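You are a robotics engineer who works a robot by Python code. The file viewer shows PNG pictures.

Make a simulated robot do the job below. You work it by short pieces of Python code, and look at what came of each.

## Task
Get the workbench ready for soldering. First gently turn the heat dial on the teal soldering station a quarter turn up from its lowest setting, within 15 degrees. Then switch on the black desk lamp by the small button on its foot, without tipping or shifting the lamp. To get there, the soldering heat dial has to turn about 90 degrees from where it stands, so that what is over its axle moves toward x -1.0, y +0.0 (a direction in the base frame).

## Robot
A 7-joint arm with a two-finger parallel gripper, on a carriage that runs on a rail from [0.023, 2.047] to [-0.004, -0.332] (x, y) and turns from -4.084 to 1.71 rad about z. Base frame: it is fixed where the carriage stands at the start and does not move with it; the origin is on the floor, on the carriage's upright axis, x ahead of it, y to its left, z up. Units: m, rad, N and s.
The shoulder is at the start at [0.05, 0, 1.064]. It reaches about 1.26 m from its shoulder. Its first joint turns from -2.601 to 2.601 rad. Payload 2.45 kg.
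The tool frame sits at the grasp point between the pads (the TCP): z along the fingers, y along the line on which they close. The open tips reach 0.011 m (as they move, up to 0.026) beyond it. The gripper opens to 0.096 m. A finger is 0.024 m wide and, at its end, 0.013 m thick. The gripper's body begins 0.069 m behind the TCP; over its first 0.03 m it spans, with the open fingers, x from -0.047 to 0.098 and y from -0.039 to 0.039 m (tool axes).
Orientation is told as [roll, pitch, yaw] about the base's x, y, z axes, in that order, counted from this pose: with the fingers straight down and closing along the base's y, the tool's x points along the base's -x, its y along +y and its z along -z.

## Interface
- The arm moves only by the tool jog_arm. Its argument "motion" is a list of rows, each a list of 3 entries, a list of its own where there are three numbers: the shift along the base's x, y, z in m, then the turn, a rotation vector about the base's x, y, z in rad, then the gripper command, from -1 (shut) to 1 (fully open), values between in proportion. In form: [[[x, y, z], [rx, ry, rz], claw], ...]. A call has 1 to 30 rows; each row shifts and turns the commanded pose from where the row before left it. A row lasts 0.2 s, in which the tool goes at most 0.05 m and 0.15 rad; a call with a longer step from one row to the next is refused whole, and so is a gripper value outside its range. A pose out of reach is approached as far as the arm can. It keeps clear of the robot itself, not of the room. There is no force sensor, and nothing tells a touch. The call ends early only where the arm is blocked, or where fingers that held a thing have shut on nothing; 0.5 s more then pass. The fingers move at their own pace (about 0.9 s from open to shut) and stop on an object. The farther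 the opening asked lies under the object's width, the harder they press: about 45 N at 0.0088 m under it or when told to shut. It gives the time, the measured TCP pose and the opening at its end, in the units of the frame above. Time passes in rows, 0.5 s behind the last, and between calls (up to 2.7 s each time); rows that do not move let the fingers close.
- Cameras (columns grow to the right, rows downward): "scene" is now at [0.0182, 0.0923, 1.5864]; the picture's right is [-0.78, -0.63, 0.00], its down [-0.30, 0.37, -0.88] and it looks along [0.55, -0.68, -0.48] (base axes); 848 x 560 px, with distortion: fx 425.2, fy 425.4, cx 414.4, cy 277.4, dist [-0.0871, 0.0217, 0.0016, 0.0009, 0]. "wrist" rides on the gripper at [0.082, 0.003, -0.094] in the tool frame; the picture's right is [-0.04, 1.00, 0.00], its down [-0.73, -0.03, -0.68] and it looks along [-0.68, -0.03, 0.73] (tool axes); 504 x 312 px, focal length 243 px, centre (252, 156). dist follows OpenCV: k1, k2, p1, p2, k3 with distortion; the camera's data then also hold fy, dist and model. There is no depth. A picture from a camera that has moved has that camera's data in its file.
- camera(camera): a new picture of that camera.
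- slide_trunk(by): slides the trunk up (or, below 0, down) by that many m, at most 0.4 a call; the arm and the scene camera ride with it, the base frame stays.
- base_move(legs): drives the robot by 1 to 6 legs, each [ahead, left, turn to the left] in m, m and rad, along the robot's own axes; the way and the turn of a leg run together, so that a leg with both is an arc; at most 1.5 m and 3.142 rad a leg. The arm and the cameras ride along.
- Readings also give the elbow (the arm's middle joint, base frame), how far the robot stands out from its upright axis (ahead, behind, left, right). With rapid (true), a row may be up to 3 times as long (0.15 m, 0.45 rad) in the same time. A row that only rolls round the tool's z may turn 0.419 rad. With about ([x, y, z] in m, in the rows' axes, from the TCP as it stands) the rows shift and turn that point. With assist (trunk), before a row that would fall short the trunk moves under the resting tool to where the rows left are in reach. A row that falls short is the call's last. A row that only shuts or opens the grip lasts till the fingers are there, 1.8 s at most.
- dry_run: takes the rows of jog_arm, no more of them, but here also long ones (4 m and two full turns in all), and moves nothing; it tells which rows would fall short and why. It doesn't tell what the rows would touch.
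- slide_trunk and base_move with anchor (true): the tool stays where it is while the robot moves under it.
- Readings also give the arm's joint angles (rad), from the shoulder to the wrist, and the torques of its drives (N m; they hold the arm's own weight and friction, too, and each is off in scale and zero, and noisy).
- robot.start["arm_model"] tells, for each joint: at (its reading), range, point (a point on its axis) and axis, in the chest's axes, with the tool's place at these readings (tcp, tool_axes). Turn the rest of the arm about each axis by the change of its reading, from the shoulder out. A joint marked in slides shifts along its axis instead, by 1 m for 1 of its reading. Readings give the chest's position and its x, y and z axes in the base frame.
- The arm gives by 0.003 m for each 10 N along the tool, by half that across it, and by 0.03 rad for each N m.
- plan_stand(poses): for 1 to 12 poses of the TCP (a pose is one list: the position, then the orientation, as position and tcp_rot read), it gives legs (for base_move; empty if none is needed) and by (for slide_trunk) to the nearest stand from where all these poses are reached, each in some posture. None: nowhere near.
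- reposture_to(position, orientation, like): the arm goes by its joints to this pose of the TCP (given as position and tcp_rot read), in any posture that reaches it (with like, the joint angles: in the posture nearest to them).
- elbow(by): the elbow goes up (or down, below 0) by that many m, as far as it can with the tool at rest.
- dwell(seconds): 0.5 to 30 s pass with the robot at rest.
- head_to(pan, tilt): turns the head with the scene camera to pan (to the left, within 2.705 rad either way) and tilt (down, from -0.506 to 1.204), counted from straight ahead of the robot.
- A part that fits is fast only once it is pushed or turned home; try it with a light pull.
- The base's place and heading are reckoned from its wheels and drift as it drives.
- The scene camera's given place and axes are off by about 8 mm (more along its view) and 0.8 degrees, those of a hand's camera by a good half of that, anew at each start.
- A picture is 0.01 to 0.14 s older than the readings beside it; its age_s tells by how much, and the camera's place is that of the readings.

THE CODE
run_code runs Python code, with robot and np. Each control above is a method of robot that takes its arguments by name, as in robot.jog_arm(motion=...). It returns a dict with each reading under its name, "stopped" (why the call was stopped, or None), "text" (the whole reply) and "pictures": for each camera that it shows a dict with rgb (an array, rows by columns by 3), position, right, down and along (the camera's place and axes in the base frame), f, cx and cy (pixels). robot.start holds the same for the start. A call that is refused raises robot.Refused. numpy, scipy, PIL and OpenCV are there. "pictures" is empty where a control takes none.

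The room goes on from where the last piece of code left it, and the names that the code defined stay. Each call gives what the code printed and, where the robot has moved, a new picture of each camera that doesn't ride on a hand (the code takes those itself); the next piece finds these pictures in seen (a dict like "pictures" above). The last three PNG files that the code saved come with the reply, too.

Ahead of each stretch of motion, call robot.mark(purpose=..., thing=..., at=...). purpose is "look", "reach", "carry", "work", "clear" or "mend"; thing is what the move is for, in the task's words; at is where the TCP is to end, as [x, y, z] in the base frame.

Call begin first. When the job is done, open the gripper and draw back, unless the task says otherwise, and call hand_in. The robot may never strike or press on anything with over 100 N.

Request:
begin()

```text
The code runs in /workdir/runs/start0.
time: 0.0
position: [0.2538, -0.718, 1.1254]
tcp_rot: [0.0, 0.001, 0.0]
opening: 0.0961
joint angles: [1.295, 1.929, 0.176, 0.161, 0.0, -1.929, -1.295]
joint torques: [0.77, 28.16, 16.95, 8.89, 0.0, -0.19, -0.13]
elbow: [0.229, -0.6305, 1.308]
trunk travel left (down, up): [-0.569, 0.141]
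robot x, y, heading: [-0.0004, -0.0, 0.005]
stands out: [0.301, 0.219, 2.259, 0.787]
chest position: [-0.0001, -0.0003, 1.0644]
chest axes: [[1.0, 0.0, 0.0], [0.0, 1.0, 0.0], [0.0, 0.0, 1.0]]
head pan, tilt: [-0.888, 0.499]
at 0 s; pictures: scene
```

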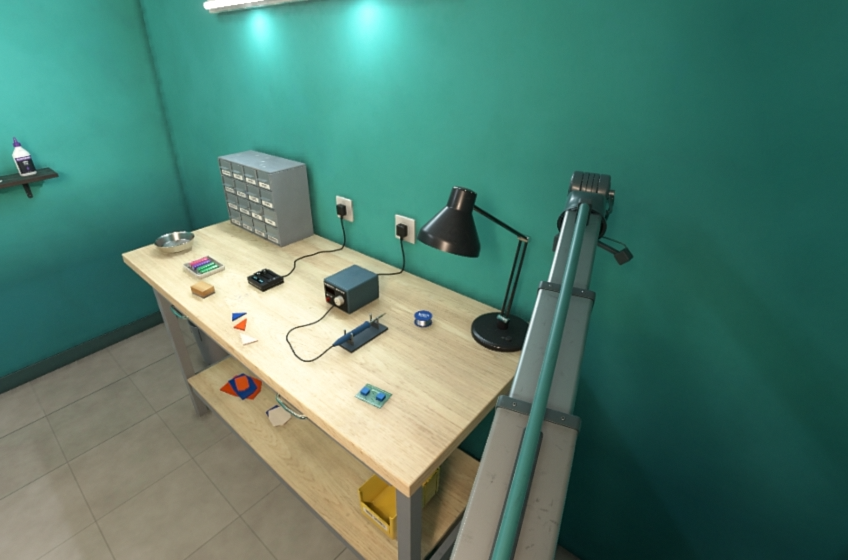

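```python
import json
from PIL import Image
s=robot.start
for k,v in s.items():
    if k not in('pictures','text'): print(k,v)
print(s['text'])
for k,p in s['pictures'].items():
    print(k,{a:b for a,b in p.items() if a!='rgb'})
w=robot.camera(camera='wrist'); print(w['text'])
pw=w['pictures']['wrist'];print({a:b for a,b in pw.items() if a!='rgb'})
Image.fromarray(pw['rgb']).resize((1008,624),Image.LANCZOS).save('w.png')
p0=s['pictures']['scene']
Image.fromarray(p0['rgb']).crop((270,170,560,420)).resize((1160,1000),Image.LANCZOS).save('c.png')
```

```text
stopped None
time 0.0
position [0.2538, -0.718, 1.1254]
tcp_rot [0.0, 0.001, 0.0]
opening 0.0961
joint angles [1.295, 1.929, 0.176, 0.161, 0.0, -1.929, -1.295]
joint torques [0.77, 28.16, 16.95, 8.89, 0.0, -0.19, -0.13]
elbow [0.229, -0.6305, 1.308]
trunk travel left (down, up) [-0.569, 0.141]
robot x, y, heading [-0.0004, -0.0, 0.005]
stands out [0.301, 0.219, 2.259, 0.787]
chest position [-0.0001, -0.0003, 1.0644]
chest axes [[1.0, 0.0, 0.0], [0.0, 1.0, 0.0], [0.0, 0.0, 1.0]]
head pan, tilt [-0.888, 0.499]
arm_model {'at': [1.29434, 1.92789, 0.17575, 0.16022, 0.0, -1.92789, -1.29434], 'range': [[-2.56563, 2.56563], [0.66323, 2.40855], [0.0, 0.29671], [0.0, 0.29671], [-2.86234, 2.86234], [-2.00713, 2.00713], [-3.00197, 3.00197]], 'point': [[0.05, 0.0, -0.13], [0.05, 0.0, 0.0], [0.1819, -0.4648, 0.1803], [0.228, -0.6273, 0.2433], [0.228, -0.6273, 0.2433], [0.2536, -0.7175, 0.2783], [0.2536, -0.7175, 0.2133]], 'axis': [[0.0, 0.0, -1.0], [-0.962, -0.273, 0.0], [0.2558, -0.9013, 0.3496], [0.2558, -0.9013, 0.3496], [0.2558, -0.9013, 0.3496], [-0.962, -0.273, 0.0], [0.0, 0.0, -1.0]], 'slides': [False, False, True, True, False, False, False], 'tcp': [0.2536, -0.7175, 0.0617], 'tool_axes': [[-1.0, 0.0, 0.0], [0.0, 1.0, 0.0],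 [0.0, 0.0, -1.0]]}
time: 0.0
position: [0.2538, -0.718, 1.1254]
tcp_rot: [0.0, 0.001, 0.0]
opening: 0.0961
joint angles: [1.295, 1.929, 0.176, 0.161, 0.0, -1.929, -1.295]
joint torques: [0.77, 28.16, 16.95, 8.89, 0.0, -0.19, -0.13]
elbow: [0.229, -0.6305, 1.308]
trunk travel left (down, up): [-0.569, 0.141]
robot x, y, heading: [-0.0004, -0.0, 0.005]
stands out: [0.301, 0.219, 2.259, 0.787]
chest position: [-0.0001, -0.0003, 1.0644]
chest axes: [[1.0, 0.0, 0.0], [0.0, 1.0, 0.0], [0.0, 0.0, 1.0]]
head pan, tilt: [-0.888, 0.499]
scene {'position': array([0.0182, 0.0923, 1.5864]), 'right': array([-0.7758, -0.631 ,  0.    ]), 'down': array([-0.3022,  0.3716, -0.8778]), 'along': array([ 0.5539, -0.681 , -0.479 ]), 'f': 425.2, 'cx': 414.4, 'cy': 277.4, 'fy': 425.4, 'dist': array([-0.0871,  0.0217,  0.0016,  0.0009,  0.    ]), 'model': 'radial', 'age_s': 0.035}
wrist {'position': array([ 0.1698, -0.7159,  1.2172]), 'right': array([ 4.010e-02,  9.992e-01, -5.000e-04]), 'down': array([ 0.7338, -0.0291,  0.6788]), 'along': array([ 0.6782, -0.0276, -0.7344]), 'f': 243.0, 'cx': 252.0, 'cy': 156.0, 'age_s': 0.037}
taken
{'position': array([ 0.1698, -0.7159,  1.2172]), 'right': array([ 4.010e-02,  9.992e-01, -5.000e-04]), 'down': array([ 0.7338, -0.0291,  0.6788]), 'along': array([ 0.6782, -0.0276, -0.7344]), 'f': 243.0, 'cx': 252.0, 'cy': 156.0, 'age_s': 0.037}
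at 0 s; pictures: w.png, c.png
```

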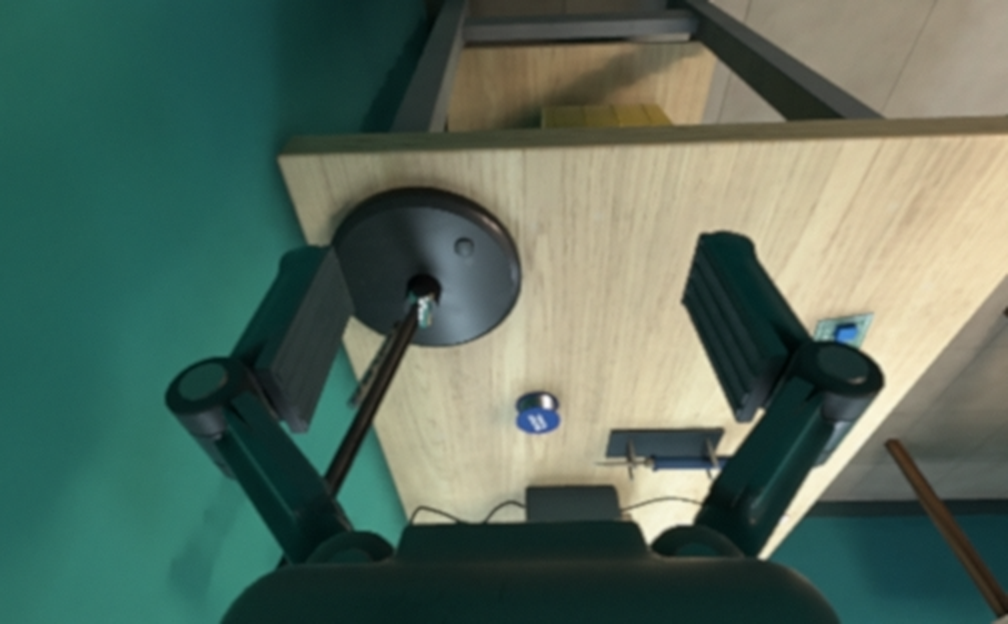

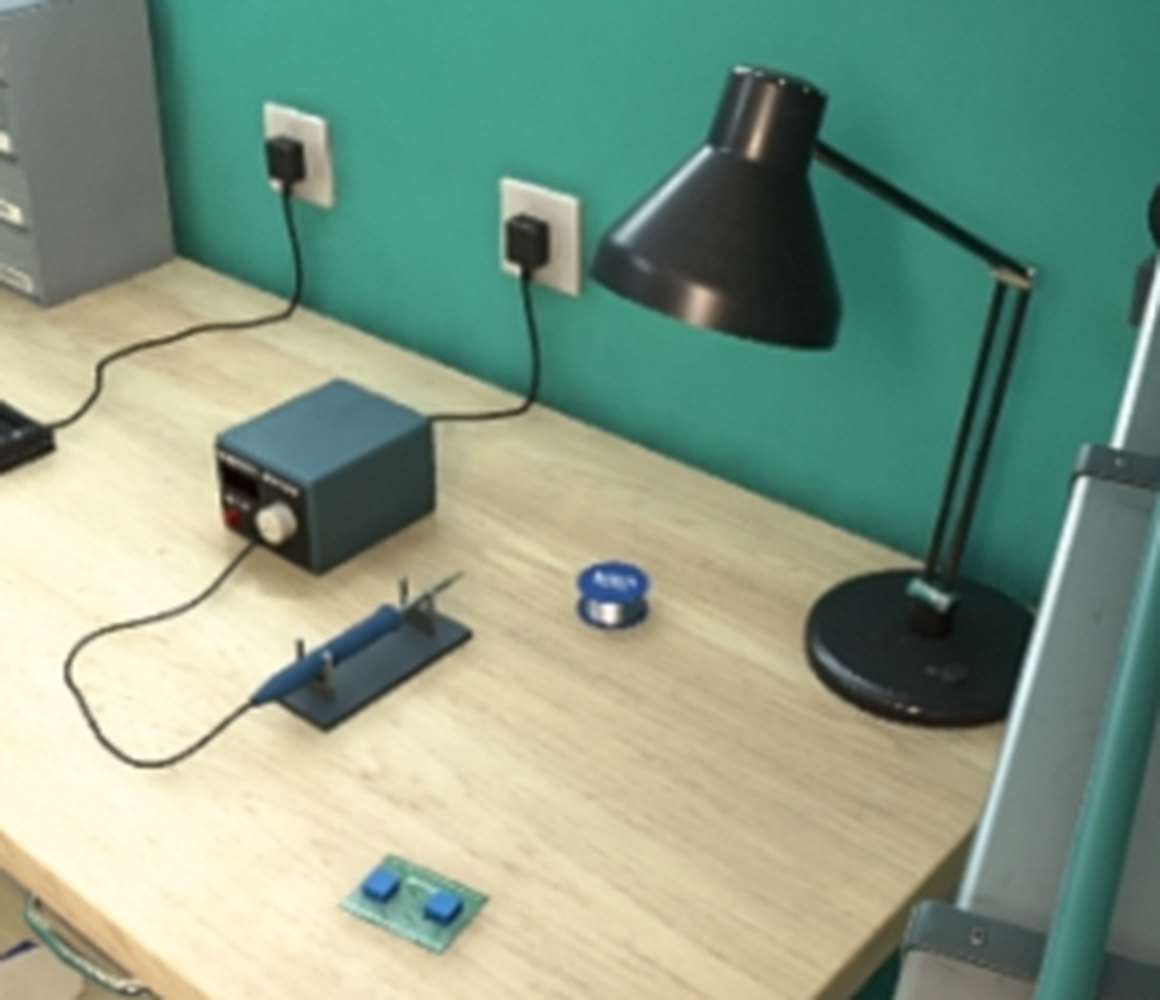

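```python
import cv2
from scipy.spatial.transform import Rotation as Rot
np.set_printoptions(precision=4,suppress=True)
def ray(p,u,v):
    K=np.array([[p['f'],0,p['cx']],[0,p.get('fy',p['f']),p['cy']],[0,0,1.]])
    d=np.array(p.get('dist',np.zeros(5)),float)
    x,y=cv2.undistortPointsIter(np.array([[[u,v]]],float),K,d,None,None,(3,100,1e-9))[0,0]
    r=x*np.array(p['right'])+y*np.array(p['down'])+np.array(p['along'])
    return np.array(p['position']),r/np.linalg.norm(r)
def proj(p,X):
    X=np.atleast_2d(X)-np.array(p['position'])
    C=np.stack([X@p['right'],X@p['down'],X@p['along']],1)
    K=np.array([[p['f'],0,p['cx']],[0,p.get('fy',p['f']),p['cy']],[0,0,1.]])
    d=np.array(p.get('dist',np.zeros(5)),float)
    return cv2.projectPoints(C,np.zeros(3),np.zeros(3),K,d)[0][:,0]
def tri(*rs):
    A=np.zeros((3,3));b=np.zeros(3)
    for o,d in rs:
        M=np.eye(3)-np.outer(d,d);A+=M;b+=M@o
    X=np.linalg.solve(A,b)
    return X,[round(float(np.linalg.norm(np.cross(X-o,d))),4) for o,d in rs]
def onz(p,u,v,z):
    o,d=ray(p,u,v);return o+d*(z-o[2])/d[2]
def crop(p,box,sc,name):
    Image.fromarray(p['rgb']).crop(box).resize(((box[2]-box[0])*sc,(box[3]-box[1])*sc),Image.BICUBIC).save(name)
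S=lambda x,y:(270+(x+.5)/4-.5,170+(y+.5)/4-.5)
W=lambda x,y:((x+.5)/2-.5,(y+.5)/2-.5)
for n,a,b in [('button',(948,670),(463,248)),('spool',(612,578),(538,420)),('standcorner',(471,633),(610,430)),('standc2',(326,728),(723,428)),('pcb corner',(438,952),(873,313)),('lampjoint',(930,595),(425,308))]:
    print(n,tri(ray(p0,*S(*a)),ray(pw,*W(*b))))
crop(p0,(310,255,400,365),10,'a.png')
crop(p0,(460,295,540,365),12,'b.png')
crop(pw,(150,70,290,200),7,'c.png')
```

```text
button (array([ 0.392 , -0.7574,  0.9129]), [0.0075, 0.0075])
spool (array([ 0.6285, -0.6996,  0.9116]), [0.0103, 0.0103])
standcorner (array([ 0.6835, -0.6109,  0.8893]), [0.0096, 0.0096])
standc2 (array([ 0.6857, -0.4749,  0.8885]), [0.0095, 0.0095])
pcb corner (array([ 0.4999, -0.3831,  0.8864]), [0.0076, 0.0076])
lampjoint (array([ 0.4277, -0.7896,  0.94  ]), [0.0068, 0.0068])
at 0 s; pictures: a.png, b.png, c.png
```

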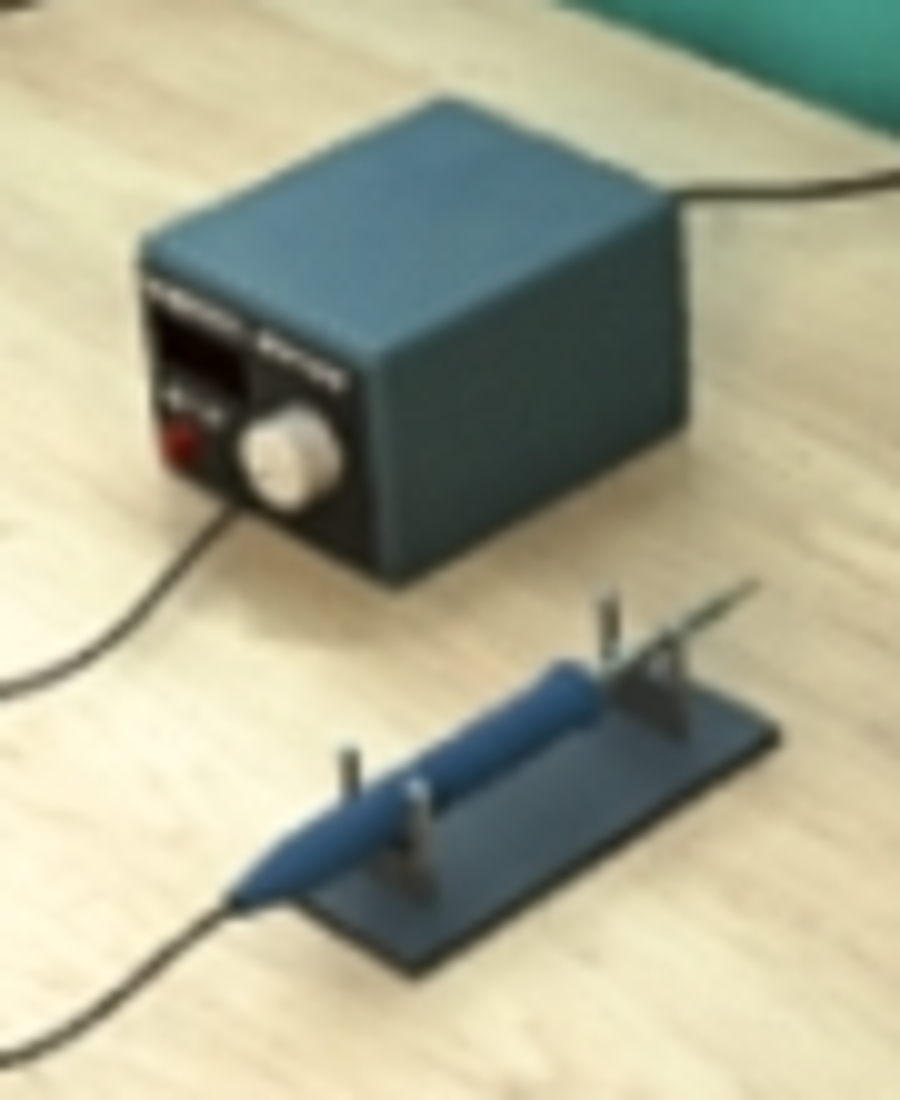

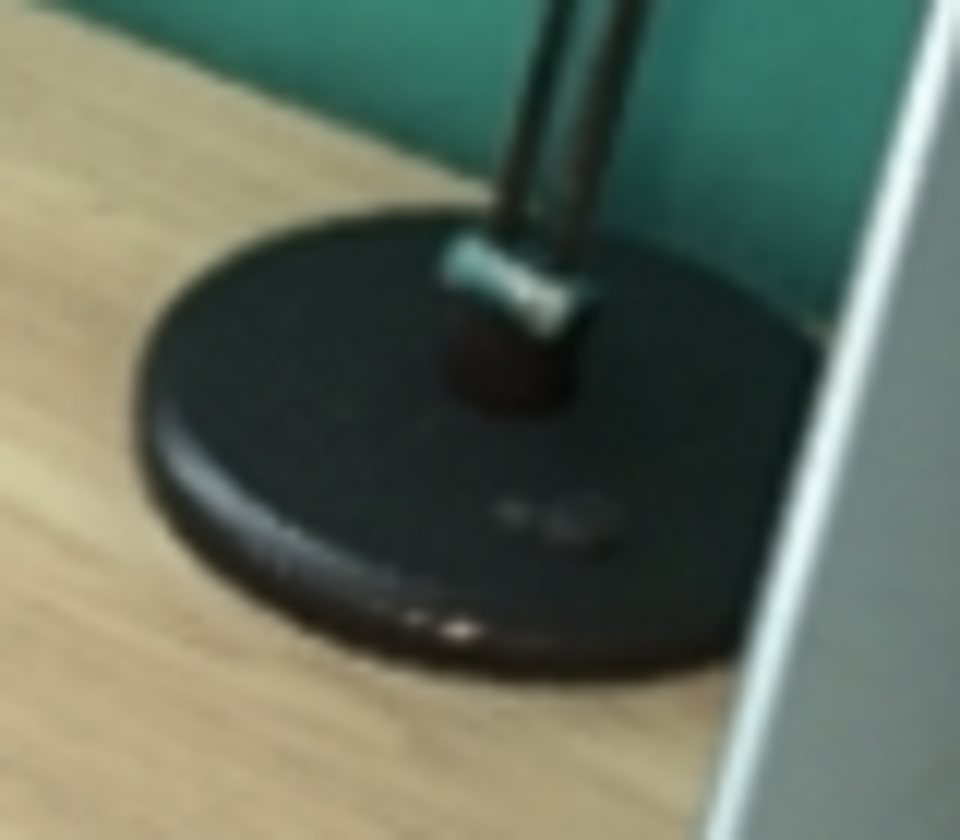

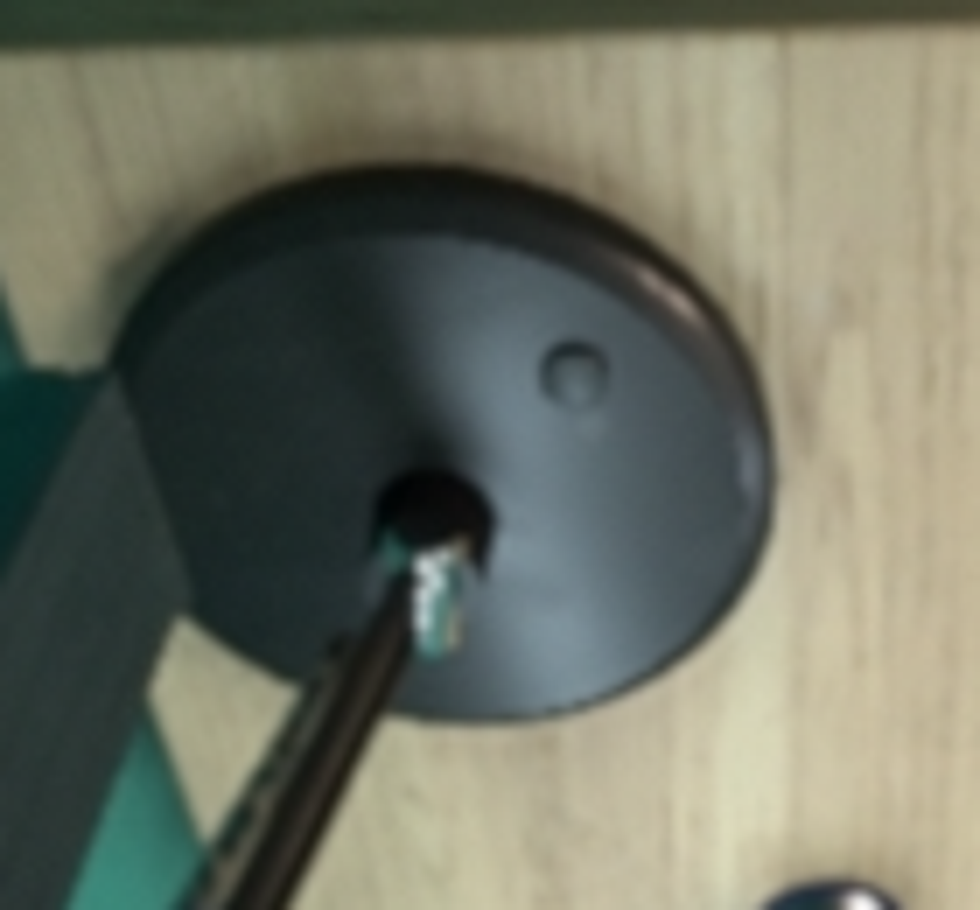

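```python
A=lambda x,y:(310+(x+.5)/10-.5,255+(y+.5)/10-.5)
zt=0.885
for n,a in [('front-near bottom',(393,590)),('back-near bottom',(690,430)),('front far bottom',(160,470)),('stand',(415,978)),('stand2',(783,740)),('cable',(240,515))]:
    print(n,onz(p0,*A(*a),zt))
for z in (0.96,0.97,0.98):
    print(z,[onz(p0,*A(*a),z) for a in [(378,362),(680,197),(140,245),(447,92)]])
for z in (0.92,0.93,0.94):
    print('dial',onz(p0,*A(275,465),z))
for n,a in [('corner',(410,487)),('far corner',(122,255)),('back',(313,234)),('cableloop',(287,338)),('cableloop',(306,361)),('paper',(248,338)),('paper',(238,318)),('charger',(265,285))]:
    print(n,onz(p0,*a,zt))
for a in [(280,155),(1000,132),(760,558),(410,520),(526,487),(617,487)]: print(onz(pw,*W(*a),zt))
for n,a in [('shade top',(463,190)),('rim l',(419,238)),('rim r',(480,253)),('elbow',(527,239))]:
    print(n,[onz(p0,*a,z) for z in (1.1,1.15,1.2,1.25,1.3)])
```

```text
front-near bottom [ 0.8391 -0.6066  0.885 ]
back-near bottom [ 0.8334 -0.7297  0.885 ]
front far bottom [ 0.9457 -0.607   0.885 ]
stand [ 0.7001 -0.4837  0.885 ]
stand2 [ 0.6973 -0.6237  0.885 ]
cable [ 0.9063 -0.6054  0.885 ]
0.96 [array([ 0.843, -0.612,  0.96 ]), array([ 0.8447, -0.7416,  0.96  ]), array([ 0.9523, -0.6143,  0.96  ]), array([ 0.9544, -0.7464,  0.96  ])]
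0.97 [array([ 0.8299, -0.6007,  0.97  ]), array([ 0.8315, -0.7283,  0.97  ]), array([ 0.9373, -0.6031,  0.97  ]), array([ 0.9394, -0.733 ,  0.97  ])]
0.98 [array([ 0.8167, -0.5895,  0.98  ]), array([ 0.8183, -0.715 ,  0.98  ]), array([ 0.9224, -0.5918,  0.98  ]), array([ 0.9245, -0.7196,  0.98  ])]
dial [ 0.8749 -0.5958  0.92  ]
dial [ 0.8621 -0.5855  0.93  ]
dial [ 0.8492 -0.5752  0.94  ]
corner [ 0.3314 -0.2797  0.885 ]
far corner [ 1.8567 -0.3139  0.885 ]
back [ 1.4097 -0.9319  0.885 ]
cableloop [ 0.8821 -0.4139  0.885 ]
cableloop [ 0.7634 -0.3858  0.885 ]
paper [ 0.9662 -0.3437  0.885 ]
paper [ 1.0779 -0.379   0.885 ]
charger [ 1.1869 -0.5458  0.885 ]
[ 0.3167 -0.8829  0.885 ]
[ 0.3201 -0.3787  0.885 ]
[ 1.0771 -0.3063  0.885 ]
[ 0.905 -0.891  0.885]
[ 0.8085 -0.7117  0.885 ]
[ 0.8135 -0.5851  0.885 ]
shade top [array([ 0.8799, -1.2646,  1.1   ]), array([ 0.7913, -1.1251,  1.15  ]), array([ 0.7027, -0.9856,  1.2   ]), array([ 0.6141, -0.8461,  1.25  ]), array([ 0.5256, -0.7067,  1.3   ])]
rim l [array([ 0.7198, -0.7913,  1.1   ]), array([ 0.6477, -0.7005,  1.15  ]), array([ 0.5756, -0.6096,  1.2   ]), array([ 0.5034, -0.5188,  1.25  ]), array([ 0.4313, -0.428 ,  1.3   ])]
rim r [array([ 0.5305, -0.8157,  1.1   ]), array([ 0.4779, -0.7224,  1.15  ]), array([ 0.4252, -0.629 ,  1.2   ]), array([ 0.3725, -0.5357,  1.25  ]), array([ 0.3199, -0.4424,  1.3   ])]
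elbow [array([ 0.4748, -0.9837,  1.1   ]), array([ 0.4278, -0.8731,  1.15  ]), array([ 0.3809, -0.7625,  1.2   ]), array([ 0.334 , -0.6519,  1.25  ]), array([ 0.287 , -0.5413,  1.3   ])]
at 0 s; pictures: none, as the robot has not moved
```

```python
o,d1=ray(pw,*W(412,325));_,d2=ray(pw,*W(335,475));n=np.cross(d1,d2)
o2,d=ray(p0,*S(1015,278));E=o2+d*((o-o2)@n)/(d@n);print('lamp elbow',E)
print('hinge',onz(p0,*S(910,585),.94),onz(p0,*S(948,603),.94),onz(p0,*S(990,273),E[2]),onz(p0,*S(1030,285),E[2]))
for z in (1.12,1.15,1.18,1.2): print(onz(p0,*S(715,290),z), onz(p0,*S(778,85),z+.11))
R0=np.array([[-1,0,0],[0,1,0],[0,0,-1.]])
def Rof(rpy): return Rot.from_euler('xyz',rpy).as_matrix()@R0
def rpyof(R): return Rot.from_matrix(R@R0.T).as_euler('xyz')
def Rdial(phi,th,ax=np.array([0,1.,0])):
    up=np.array([0,0,1.]);side=np.cross(ax,up)
    d=np.cos(phi)*up+np.sin(phi)*side
    z=-(np.cos(th)*ax+np.sin(th)*d);x=np.cos(th)*d-np.sin(th)*ax
    return np.stack([x,np.cross(z,x),z],1)
TH=np.radians(32)
Rs=Rdial(np.radians(45),TH);print(Rs,rpyof(Rs),Rot.from_matrix(Rs@R0.T).as_rotvec())
am=s['arm_model']
def fk(q,chest=np.array([0,0,1.0644])):
    R=np.eye(3);t=np.zeros(3)
    for i in range(7):
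        a=np.array(am['axis'][i]);a/=np.linalg.norm(a);p=np.array(am['point'][i]);dq=q[i]-am['at'][i]
        if am['slides'][i]: Ri=np.eye(3);ti=a*dq
        else: Ri=Rot.from_rotvec(a*dq).as_matrix();ti=p-Ri@p
        t=R@ti+t;R=R@Ri
    return chest+R@np.array(am['tcp'])+t,R@np.array(am['tool_axes']).T
from scipy.optimize import least_squares
def ik(P,R,q0,chest=np.array([0,0,1.0644])):
    def f(q):
        p,r=fk(q,chest);return np.r_[p-P,Rot.from_matrix(r@R.T).as_rotvec(),0.01*(q[2]-q[3])]
    return least_squares(f,q0).x
from scipy.interpolate import CubicSpline
def rows_from(Ps,Rl,gs):
    return [[list(map(float,Ps[i+1]-Ps[i])),list(map(float,Rot.from_matrix(Rl[i+1]@Rl[i].T).as_rotvec())),float(gs[i+1])] for i in range(len(Ps)-1)]
def ease(n,a=0.2):
    t=(np.arange(n)+.5)/n;v=np.minimum(1,np.minimum(t,1-t)/a);return np.r_[0,np.cumsum(v)/v.sum()]
def path(pts,Ra,Rb,n,ga,gb,a=0.2):
    pts=np.array(pts,float);L=np.r_[0,np.cumsum(np.linalg.norm(np.diff(pts,axis=0),axis=1))]
    cs=CubicSpline(L/L[-1],pts,bc_type='natural');u=ease(n,a)
    rv=Rot.from_matrix(Rb@Ra.T).as_rotvec()
    return cs(u),[Rot.from_rotvec(rv*x).as_matrix()@Ra for x in u],ga+(gb-ga)*u
D0=np.array([0.853,-0.578,0.93])
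P1=D0-0.15*Rs[:,2];print(P1)
Ps,Rl,gs=path([s['position'],[0.31,-0.53,1.12],[0.47,-0.43,1.10],[0.72,-0.42,1.05],P1],Rof(s['tcp_rot']),Rs,28,1,0.2)
q=np.array(s['joint angles'])
for P,R in zip(Ps,Rl):
    q=ik(P,R,q);print(P,'wrist',P-0.217*R[:,2],'cam',P+R@[0.098,0,-0.094],q)
rows=rows_from(Ps,Rl,gs)
print(max(np.linalg.norm(r[0]) for r in rows),max(np.linalg.norm(r[1]) for r in rows))
print(robot.dry_run(motion=rows)['text'])
```

```text
lamp elbow [ 0.4247 -0.843   1.1606]
hinge [ 0.4522 -0.7993  0.94  ] [ 0.4214 -0.7963  0.94  ] [ 0.4406 -0.8401  1.1606] [ 0.4124 -0.839   1.1606]
[ 0.6119 -0.7832  1.12  ] [ 0.6425 -0.897   1.23  ]
[ 0.5737 -0.7269  1.15  ] [ 0.59   -0.8137  1.26  ]
[ 0.5355 -0.6706  1.18  ] [ 0.5374 -0.7304  1.29  ]
[ 0.5101 -0.6331  1.2   ] [ 0.5024 -0.6749  1.31  ]
[[ 0.5997 -0.7071 -0.3747]
 [-0.5299  0.     -0.848 ]
 [ 0.5997  0.7071 -0.3747]] [1.0835 0.6431 2.4179] [-0.1988  1.3744  1.7448]
[ 0.9092 -0.4508  0.9862]
[ 0.2538 -0.718   1.1254] wrist [ 0.254  -0.718   1.3424] cam [ 0.1559 -0.718   1.2195] [ 1.294   1.9268  0.1681  0.1681 -0.001  -1.9271 -1.2943]
[ 0.2543 -0.7145  1.1254] wrist [ 0.2557 -0.7143  1.3424] cam [ 0.1569 -0.7151  1.22  ] [ 1.2905  1.9281  0.1667  0.1667 -0.0069 -1.9291 -1.2998]
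[ 0.2558 -0.704   1.1253] wrist [ 0.2607 -0.7032  1.3422] cam [ 0.16   -0.7063  1.2215] [ 1.2797  1.9321  0.1623  0.1623 -0.0245 -1.9352 -1.3162]
[ 0.2583 -0.6864  1.1251] wrist [ 0.2691 -0.6846  1.3418] cam [ 0.1653 -0.6917  1.2239] [ 1.2611  1.9386  0.1551  0.1551 -0.054  -1.9451 -1.3432]
[ 0.2622 -0.6621  1.1248] wrist [ 0.2812 -0.6583  1.3409] cam [ 0.1734 -0.6713  1.2271] [ 1.2332  1.9476  0.1451  0.1451 -0.0956 -1.9585 -1.3801]
[ 0.2682 -0.6315  1.1243] wrist [ 0.2974 -0.6247  1.3392] cam [ 0.1852 -0.6453  1.2309] [ 1.1938  1.9585  0.1328  0.1328 -0.1496 -1.9749 -1.4255]
[ 0.2778 -0.5956  1.1234] wrist [ 0.3193 -0.5842  1.3361] cam [ 0.2027 -0.6145  1.2349] [ 1.1391  1.9699  0.119   0.119  -0.216  -1.9939 -1.4765]
[ 0.2914 -0.5613  1.122 ] wrist [ 0.3447 -0.5444  1.3317] cam [ 0.2249 -0.5847  1.2381] [ 1.0749  1.9778  0.107   0.107  -0.2837 -2.0117 -1.522 ]
[ 0.3099 -0.5302  1.12  ] wrist [ 0.3743 -0.5068  1.3259] cam [ 0.2526 -0.5574  1.2401] [ 1.0018  1.9802  0.0979  0.0979 -0.3506 -2.0278 -1.5595]
[ 0.334  -0.5028  1.1173] wrist [ 0.4088 -0.4722  1.3187] cam [ 0.2864 -0.5329  1.2409] [ 0.9212  1.9753  0.0925  0.0925 -0.4157 -2.0418 -1.5891]
[ 0.3631 -0.4791  1.1139] wrist [ 0.4474 -0.4406  1.3101] cam [ 0.3256 -0.5115  1.2404] [ 0.8372  1.9629  0.091   0.091  -0.4781 -2.0533 -1.6137]
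[ 0.3959 -0.4593  1.1099] wrist [ 0.4887 -0.4121  1.3003] cam [ 0.3688 -0.493   1.2386] [ 0.7545  1.9438  0.0931  0.0931 -0.5372 -2.0617 -1.6372]
[ 0.4313 -0.4431  1.1053] wrist [ 0.5316 -0.3868  1.2894] cam [ 0.4148 -0.4774  1.2357] [ 0.677   1.9196  0.0985  0.0985 -0.5932 -2.0664 -1.6633]
[ 0.468  -0.4306  1.1003] wrist [ 0.5746 -0.3646  1.2774] cam [ 0.4622 -0.4646  1.2316] [ 0.6078  1.8922  0.1066  0.1066 -0.6468 -2.0667 -1.6948]
[ 0.5051 -0.4216  1.0948] wrist [ 0.6168 -0.3456  1.2646] cam [ 0.5099 -0.4545  1.2264] [ 0.548   1.8633  0.1166  0.1166 -0.6985 -2.062  -1.7335]
[ 0.5422 -0.4159  1.0888] wrist [ 0.6578 -0.3296  1.2509] cam [ 0.5576 -0.4468  1.2201] [ 0.4973  1.8339  0.1279  0.1279 -0.7491 -2.0523 -1.7789]
[ 0.5793 -0.4129  1.0822] wrist [ 0.6975 -0.3161  1.2364] cam [ 0.605  -0.4411  1.2125] [ 0.4546  1.8047  0.1402  0.1402 -0.7986 -2.0375 -1.8301]
[ 0.6163 -0.4123  1.075 ] wrist [ 0.7357 -0.305   1.221 ] cam [ 0.652  -0.437   1.2036] [ 0.4189  1.7761  0.1532  0.1532 -0.847  -2.0177 -1.8857]
[ 0.6531 -0.4137  1.067 ] wrist [ 0.7724 -0.2958  1.2046] cam [ 0.6984 -0.4341  1.1934] [ 0.3891  1.7482  0.1664  0.1664 -0.8943 -1.9931 -1.9446]
[ 0.6896 -0.4167  1.0581] wrist [ 0.8075 -0.2883  1.1875] cam [ 0.7439 -0.4321  1.1816] [ 0.3641  1.7212  0.1798  0.1798 -0.9401 -1.9639 -2.0054]
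[ 0.7257 -0.4207  1.0484] wrist [ 0.8409 -0.2822  1.1694] cam [ 0.7885 -0.4305  1.1684] [ 0.3432  1.6949  0.193   0.193  -0.9843 -1.9305 -2.0673]
[ 0.7615 -0.4255  1.0377] wrist [ 0.8726 -0.2772  1.1505] cam [ 0.832  -0.4291  1.1537] [ 0.3254  1.6694  0.2061  0.2061 -1.0267 -1.8932 -2.1294]
[ 0.7968 -0.431   1.0262] wrist [ 0.9028 -0.2732  1.131 ] cam [ 0.8743 -0.4277  1.1377] [ 0.3105  1.6448  0.2189  0.2189 -1.0672 -1.8523 -2.1914]
[ 0.8313 -0.4367  1.0143] wrist [ 0.931  -0.2702  1.1115] cam [ 0.9149 -0.4264  1.1209] [ 0.2981  1.6217  0.2312  0.2312 -1.105  -1.8091 -2.2521]
[ 0.8594 -0.4417  1.0043] wrist [ 0.9531 -0.2685  1.0956] cam [ 0.9473 -0.4253  1.1066] [ 0.2894  1.6037  0.2412  0.2412 -1.1345 -1.7717 -2.3014]
[ 0.8812 -0.4456  0.9964] wrist [ 0.9697 -0.2675  1.0832] cam [ 0.972  -0.4243  1.0952] [ 0.2835  1.5902  0.2489  0.2489 -1.1565 -1.7414 -2.3396]
[ 0.8968 -0.4485  0.9908] wrist [ 0.9814 -0.267   1.0745] cam [ 0.9894 -0.4236  1.0869] [ 0.2797  1.581   0.2544  0.2544 -1.1718 -1.7191 -2.3669]
[ 0.9061 -0.4502  0.9873] wrist [ 0.9882 -0.2668  1.0692] cam [ 0.9998 -0.4232  1.0819] [ 0.2775  1.5756  0.2577  0.2577 -1.1807 -1.7056 -2.3832]
[ 0.9092 -0.4508  0.9862] wrist [ 0.9905 -0.2668  1.0675] cam [ 1.0032 -0.423   1.0802] [ 0.2768  1.5738  0.2587  0.2587 -1.1837 -1.701  -2.3887]
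0.03915600359577918 0.09939859727099017
would fall short: row 8, 10 (row 8: joint 6 at its end (1 is at the shoulder); short by 0.013 m and 0.035 rad; another posture of the arm reaches the last pose; with assist the robot looks for a place from which the rows are in reach)
at 0 s; pictures: scene
```

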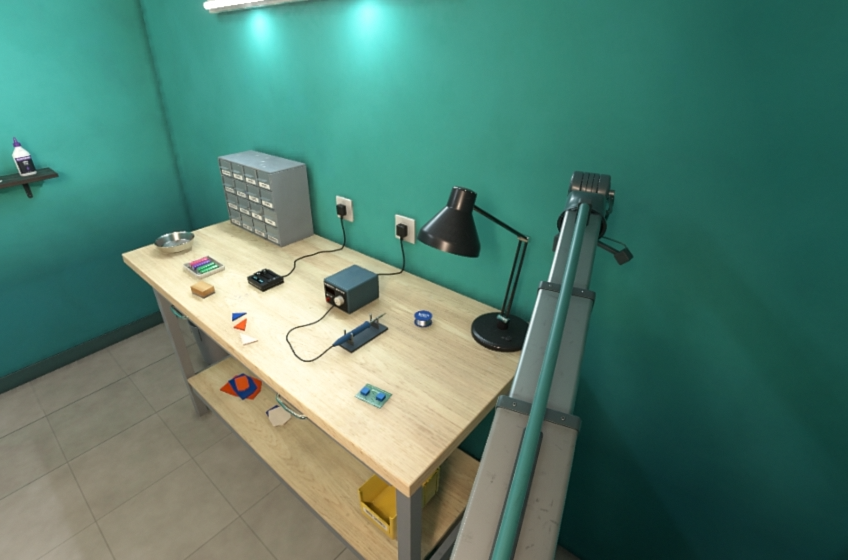

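```python
SH=np.array([0.05,0,1.0644])
def q_from_wrist(Wp):
    v=Wp-SH;r=np.linalg.norm(v);r0=np.linalg.norm(np.array(am['point'][5])-[0.05,0,0])-am['at'][2]-am['at'][3]
    return [-np.arctan2(v[1],v[0]),np.pi/2+np.arcsin(v[2]/r),(r-r0)/2,(r-r0)/2]
def wpath(qa,qb,mids,n,ga,gb,a=0.15):
    Pa,Ra=fk(qa);Pb,Rb=fk(qb)
    pts=np.array([Pa-0.2166*Ra[:,2],*mids,Pb-0.2166*Rb[:,2]])
    L=np.r_[0,np.cumsum(np.linalg.norm(np.diff(pts,axis=0),axis=1))]
    cs=CubicSpline(L/L[-1],pts,bc_type='natural');u=ease(n,a)
    Q=[np.r_[q_from_wrist(cs(x)),qa[4:]+(qb[4:]-qa[4:])*x] for x in u]
    F=[fk(q) for q in Q]
    return np.array([f[0] for f in F]),[f[1] for f in F],ga+(gb-ga)*u,Q
def segd(P,a,b):
    a=np.array(a);b=np.array(b);t=np.clip((P-a)@(b-a)/((b-a)@(b-a)),0,1);return np.linalg.norm(P-a-t*(b-a))
def shade_d(P,R):
    Wp=P-0.217*R[:,2]
    pts=[P-t*R[:,2] for t in np.linspace(0,.217,8)]+[P+R@[0.09,0,-0.094]]+[Wp+(SH-Wp)*t for t in np.linspace(0,1,20)]
    return min(segd(p,[0.435,-0.53,1.27],[0.53,-0.67,1.20]) for p in pts)
qa=np.array(s['joint angles']);qb=ik(P1,Rs,q)
Ps,Rl,gs,Q=wpath(qa,qb,[[0.225,-0.56,1.26],[0.27,-0.41,1.205],[0.44,-0.30,1.17],[0.72,-0.265,1.12]],30,1,0.2)
for P,R,q in zip(Ps,Rl,Q): print(P,q,round(shade_d(P,R),3))
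rows=rows_from(Ps,Rl,gs)
print(max(np.linalg.norm(r[0]) for r in rows),max(np.linalg.norm(r[1]) for r in rows))
print(robot.dry_run(motion=rows)['text'])
```

```text
[ 0.2533 -0.7183  1.1273] [ 1.295   1.929   0.1685  0.1685  0.     -1.929  -1.295 ] 0.228
[ 0.2512 -0.7145  1.125 ] [ 1.295   1.9281  0.1661  0.1661 -0.0051 -1.928  -1.2998] 0.228
[ 0.2447 -0.703   1.1179] [ 1.2949  1.9253  0.1589  0.1589 -0.0206 -1.925  -1.314 ] 0.227
[ 0.234  -0.6839  1.1063] [ 1.2947  1.9205  0.1468  0.1468 -0.0463 -1.9201 -1.3378] 0.227
[ 0.2197 -0.6567  1.0905] [ 1.2932  1.9135  0.13    0.13   -0.0823 -1.9131 -1.3711] 0.225
[ 0.2034 -0.6212  1.0711] [ 1.2876  1.9044  0.1085  0.1085 -0.1287 -1.9042 -1.4139] 0.222
[ 0.1907 -0.5847  1.0533] [ 1.2752  1.8957  0.0872  0.0872 -0.175  -1.8953 -1.4567] 0.215
[ 0.1831 -0.5476  1.0374] [ 1.2522  1.8879  0.0662  0.0662 -0.2213 -1.8864 -1.4995] 0.21
[ 0.1814 -0.5111  1.0236] [ 1.2154  1.8811  0.0463  0.0463 -0.2676 -1.8775 -1.5423] 0.208
[ 0.1866 -0.4772  1.0121] [ 1.1627  1.8742  0.0288  0.0288 -0.3139 -1.8685 -1.5851] 0.21
[ 0.1995 -0.4478  1.0032] [ 1.0929  1.866   0.015   0.015  -0.3603 -1.8596 -1.6279] 0.213
[ 0.2206 -0.4245  0.9968] [ 1.0078  1.8552  0.0064  0.0064 -0.4066 -1.8507 -1.6706] 0.217
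[ 0.2491 -0.4073  0.9926] [ 0.9133  1.8409  0.0033  0.0033 -0.4529 -1.8418 -1.7134] 0.221
[ 0.2834 -0.3951  0.9901] [ 0.8173  1.823   0.0056  0.0056 -0.4992 -1.8328 -1.7562] 0.228
[ 0.3215 -0.3873  0.9887] [ 0.7272  1.8023  0.0124  0.0124 -0.5455 -1.8239 -1.799 ] 0.227
[ 0.3617 -0.383   0.9878] [ 0.6479  1.7798  0.0228  0.0228 -0.5918 -1.815  -1.8418] 0.207
[ 0.4025 -0.3817  0.987 ] [ 0.5813  1.7565  0.0358  0.0358 -0.6382 -1.8061 -1.8846] 0.198
[ 0.4436 -0.383   0.9862] [ 0.5263  1.7335  0.0508  0.0508 -0.6845 -1.7972 -1.9274] 0.201
[ 0.4851 -0.3864  0.9854] [ 0.4812  1.7116  0.0672  0.0672 -0.7308 -1.7882 -1.9702] 0.216
[ 0.5269 -0.3915  0.9847] [ 0.4442  1.6912  0.0848  0.0848 -0.7771 -1.7793 -2.013 ] 0.238
[ 0.569  -0.3977  0.9841] [ 0.4134  1.6724  0.1033  0.1033 -0.8234 -1.7704 -2.0558] 0.265
[ 0.6116 -0.4046  0.9837] [ 0.3874  1.6552  0.1223  0.1223 -0.8698 -1.7615 -2.0986] 0.294
[ 0.6545 -0.4119  0.9835] [ 0.365   1.6397  0.1418  0.1418 -0.9161 -1.7526 -2.1414] 0.326
[ 0.6979 -0.4191  0.9835] [ 0.3453  1.6256  0.1615  0.1615 -0.9624 -1.7436 -2.1842] 0.361
[ 0.7415 -0.4262  0.9837] [ 0.3279  1.6128  0.1815  0.1815 -1.0087 -1.7347 -2.227 ] 0.389
[ 0.7855 -0.4331  0.9841] [ 0.3123  1.6012  0.2018  0.2018 -1.055  -1.7258 -2.2698] 0.41
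[ 0.8298 -0.4397  0.9847] [ 0.2984  1.5905  0.2222  0.2222 -1.1013 -1.7169 -2.3126] 0.435
[ 0.8644 -0.4447  0.9853] [ 0.2885  1.5829  0.2381  0.2381 -1.1374 -1.7099 -2.3459] 0.446
[ 0.8893 -0.4481  0.9858] [ 0.2818  1.5778  0.2496  0.2496 -1.1631 -1.705  -2.3696] 0.45
[ 0.9042 -0.4501  0.9861] [ 0.278   1.5748  0.2564  0.2564 -1.1785 -1.702  -2.3839] 0.453
[ 0.9092 -0.4507  0.9862] [ 0.2768  1.5738  0.2587  0.2587 -1.1837 -1.701  -2.3887] 0.453
0.044795414075355505 0.13693718320536305
every row is in reach
at 0 s; pictures: scene
```

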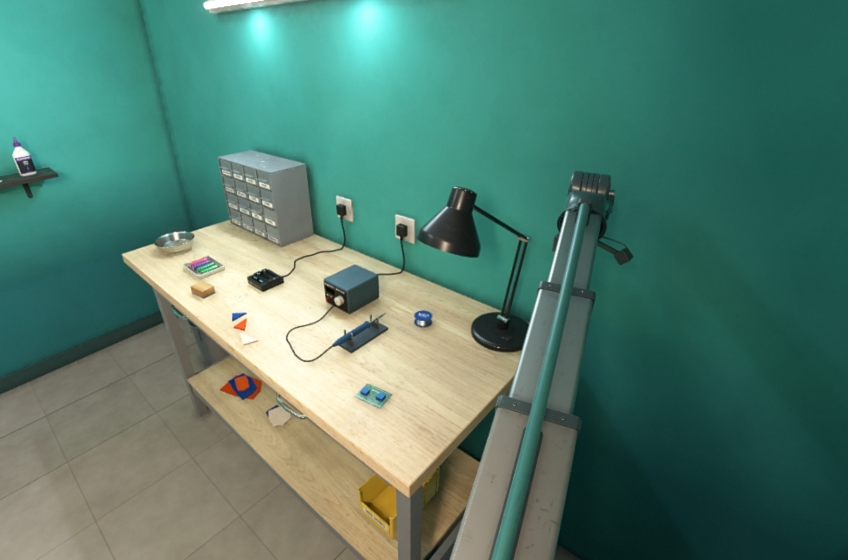

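```python
Ps,Rl,gs,Q=wpath(qa,qb,[[0.225,-0.56,1.265],[0.27,-0.41,1.215],[0.44,-0.30,1.185],[0.72,-0.265,1.135]],30,1,0.2)
rows=rows_from(Ps,Rl,gs)
robot.mark(purpose='reach',thing='heat dial on the soldering station',at=list(map(float,P1)))
r=robot.jog_arm(motion=rows);print(r['text'])
w1=robot.camera(camera='wrist')['pictures']['wrist']
crop(w1,(0,0,504,312),3,'w.png')
```

```text
time: 6.7
position: [0.9115, -0.451, 0.9844]
tcp_rot: [1.079, 0.643, 2.413]
opening: 0.0567
joint angles: [0.276, 1.573, 0.262, 0.258, -1.18, -1.7, -2.386]
joint torques: [0.81, 36.58, -0.19, -0.42, -1.36, -0.18, -0.1]
elbow: [0.8964, -0.2396, 1.0659]
joints allow a turn about the tool's z of: [5.236, -0.524]
trunk travel left (down, up): [-0.569, 0.141]
robot x, y, heading: [-0.0004, -0.0, 0.005]
stands out: [1.044, 0.219, 2.259, 0.544]
chest position: [-0.0001, -0.0003, 1.0644]
chest axes: [[1.0, 0.0, 0.0], [0.0, 1.0, 0.0], [0.0, 0.0, 1.0]]
head pan, tilt: [-0.888, 0.499]
at 7 s; pictures: scene, w.png
```

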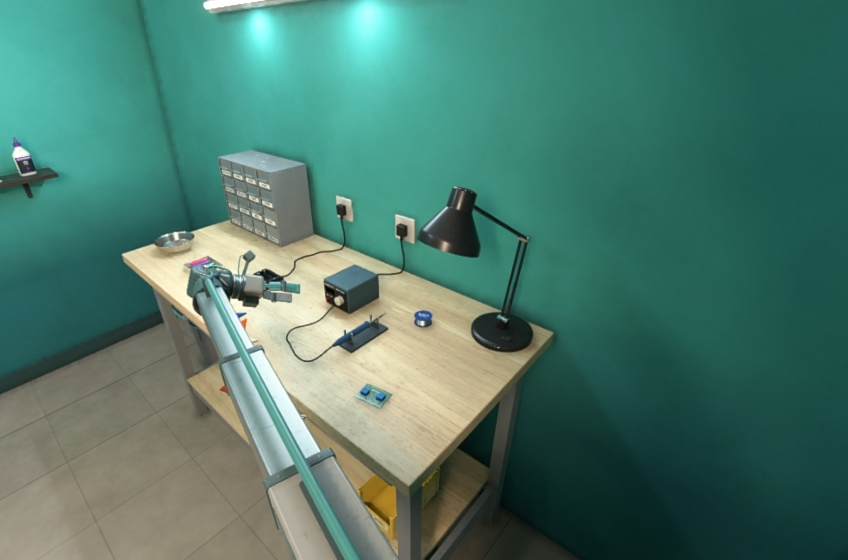

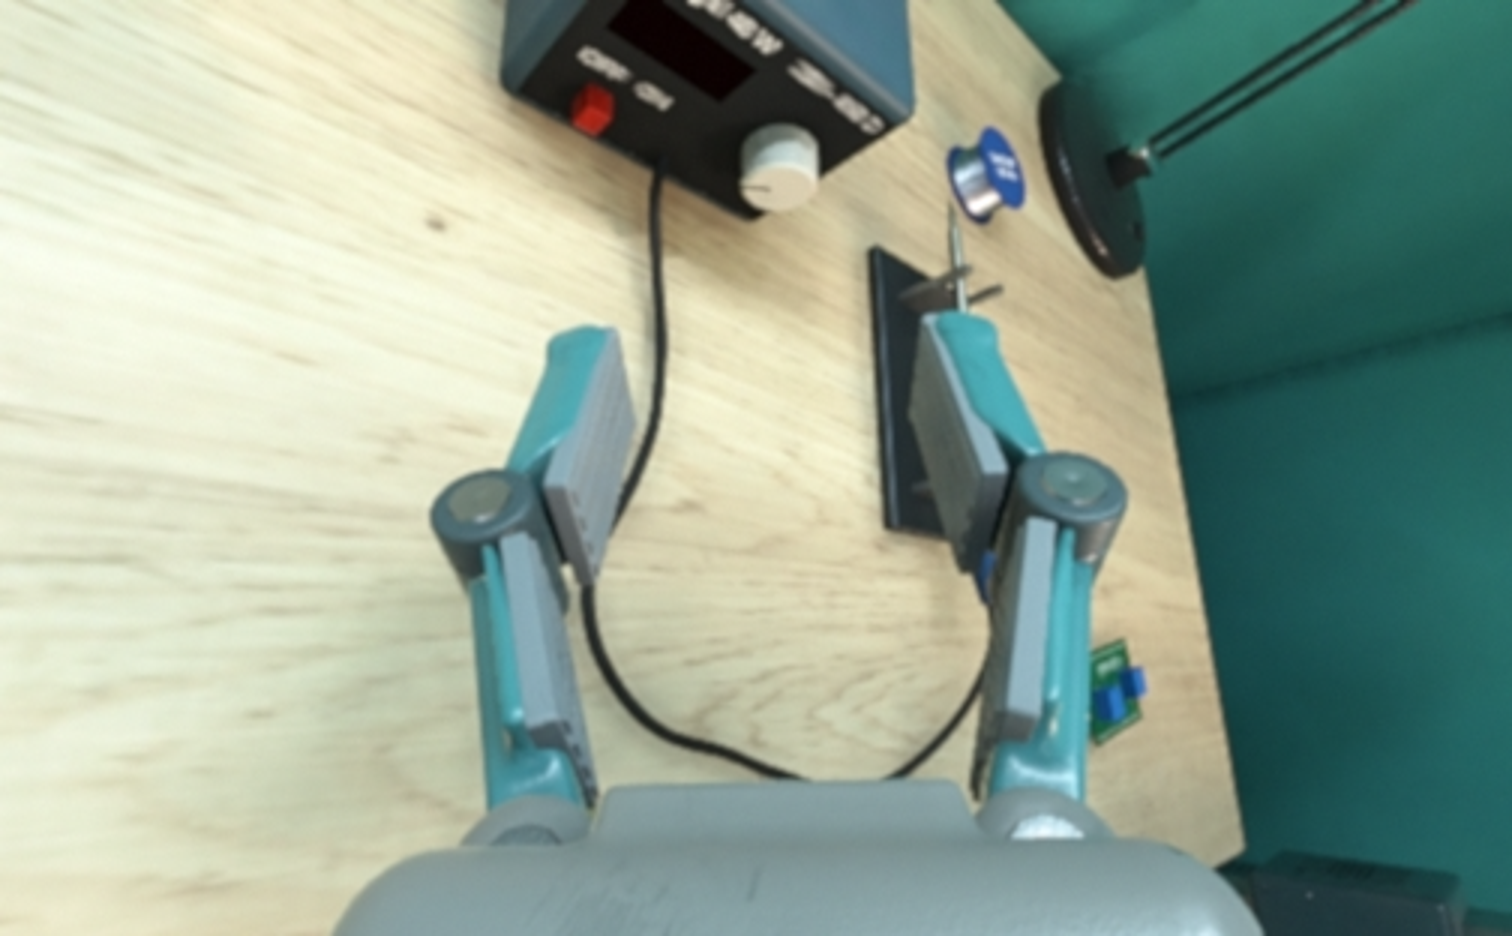

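```python
r1=r;p1=seen['scene']
def avgpic(cam,n=6):
    ps=[robot.camera(camera=cam)['pictures'][cam] for _ in range(n)]
    p=dict(ps[-1]);p['rgb']=np.mean([x['rgb'].astype(float) for x in ps],0).round().astype(np.uint8);return p
print({a:b for a,b in w1.items() if a!='rgb'})
crop(w1,(160,0,400,120),6,'a.png')
crop(p1,(230,240,440,420),6,'b.png')
crop(pw,(240,145,450,270),6,'c.png')
W3=lambda x,y:((x+.5)/3-.5,(y+.5)/3-.5)
print('dial',tri(ray(w1,*W3(779,186)),ray(p0,*A(273,467))))
print('red',tri(ray(w1,*W3(592,117)),ray(p0,*A(178,447))))
print('spool',tri(ray(w1,*W3(1003,167)),ray(pw,*W(538,420))),tri(ray(w1,*W3(1003,167)),ray(p0,*S(612,578))))
print('button',tri(ray(w1,*W3(1139,229)),ray(pw,*W(463,248))))
```

```text
{'position': array([ 0.9916, -0.4166,  1.0692]), 'right': array([-0.7312,  0.0192,  0.6819]), 'down': array([-0.1638,  0.9654, -0.2029]), 'along': array([-0.6622, -0.2601, -0.7028]), 'f': 243.0, 'cx': 252.0, 'cy': 156.0, 'age_s': 0.031}
dial (array([ 0.8482, -0.5684,  0.9351]), [0.0075, 0.0075])
red (array([ 0.9035, -0.5765,  0.9155]), [0.0086, 0.0086])
spool (array([ 0.6279, -0.6979,  0.9007]), [0.0012, 0.0012]) (array([ 0.6353, -0.6992,  0.911 ]), [0.0086, 0.0086])
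button (array([ 0.3923, -0.7587,  0.9005]), [0.0011, 0.0011])
at 7 s; pictures: a.png, b.png, c.png
```

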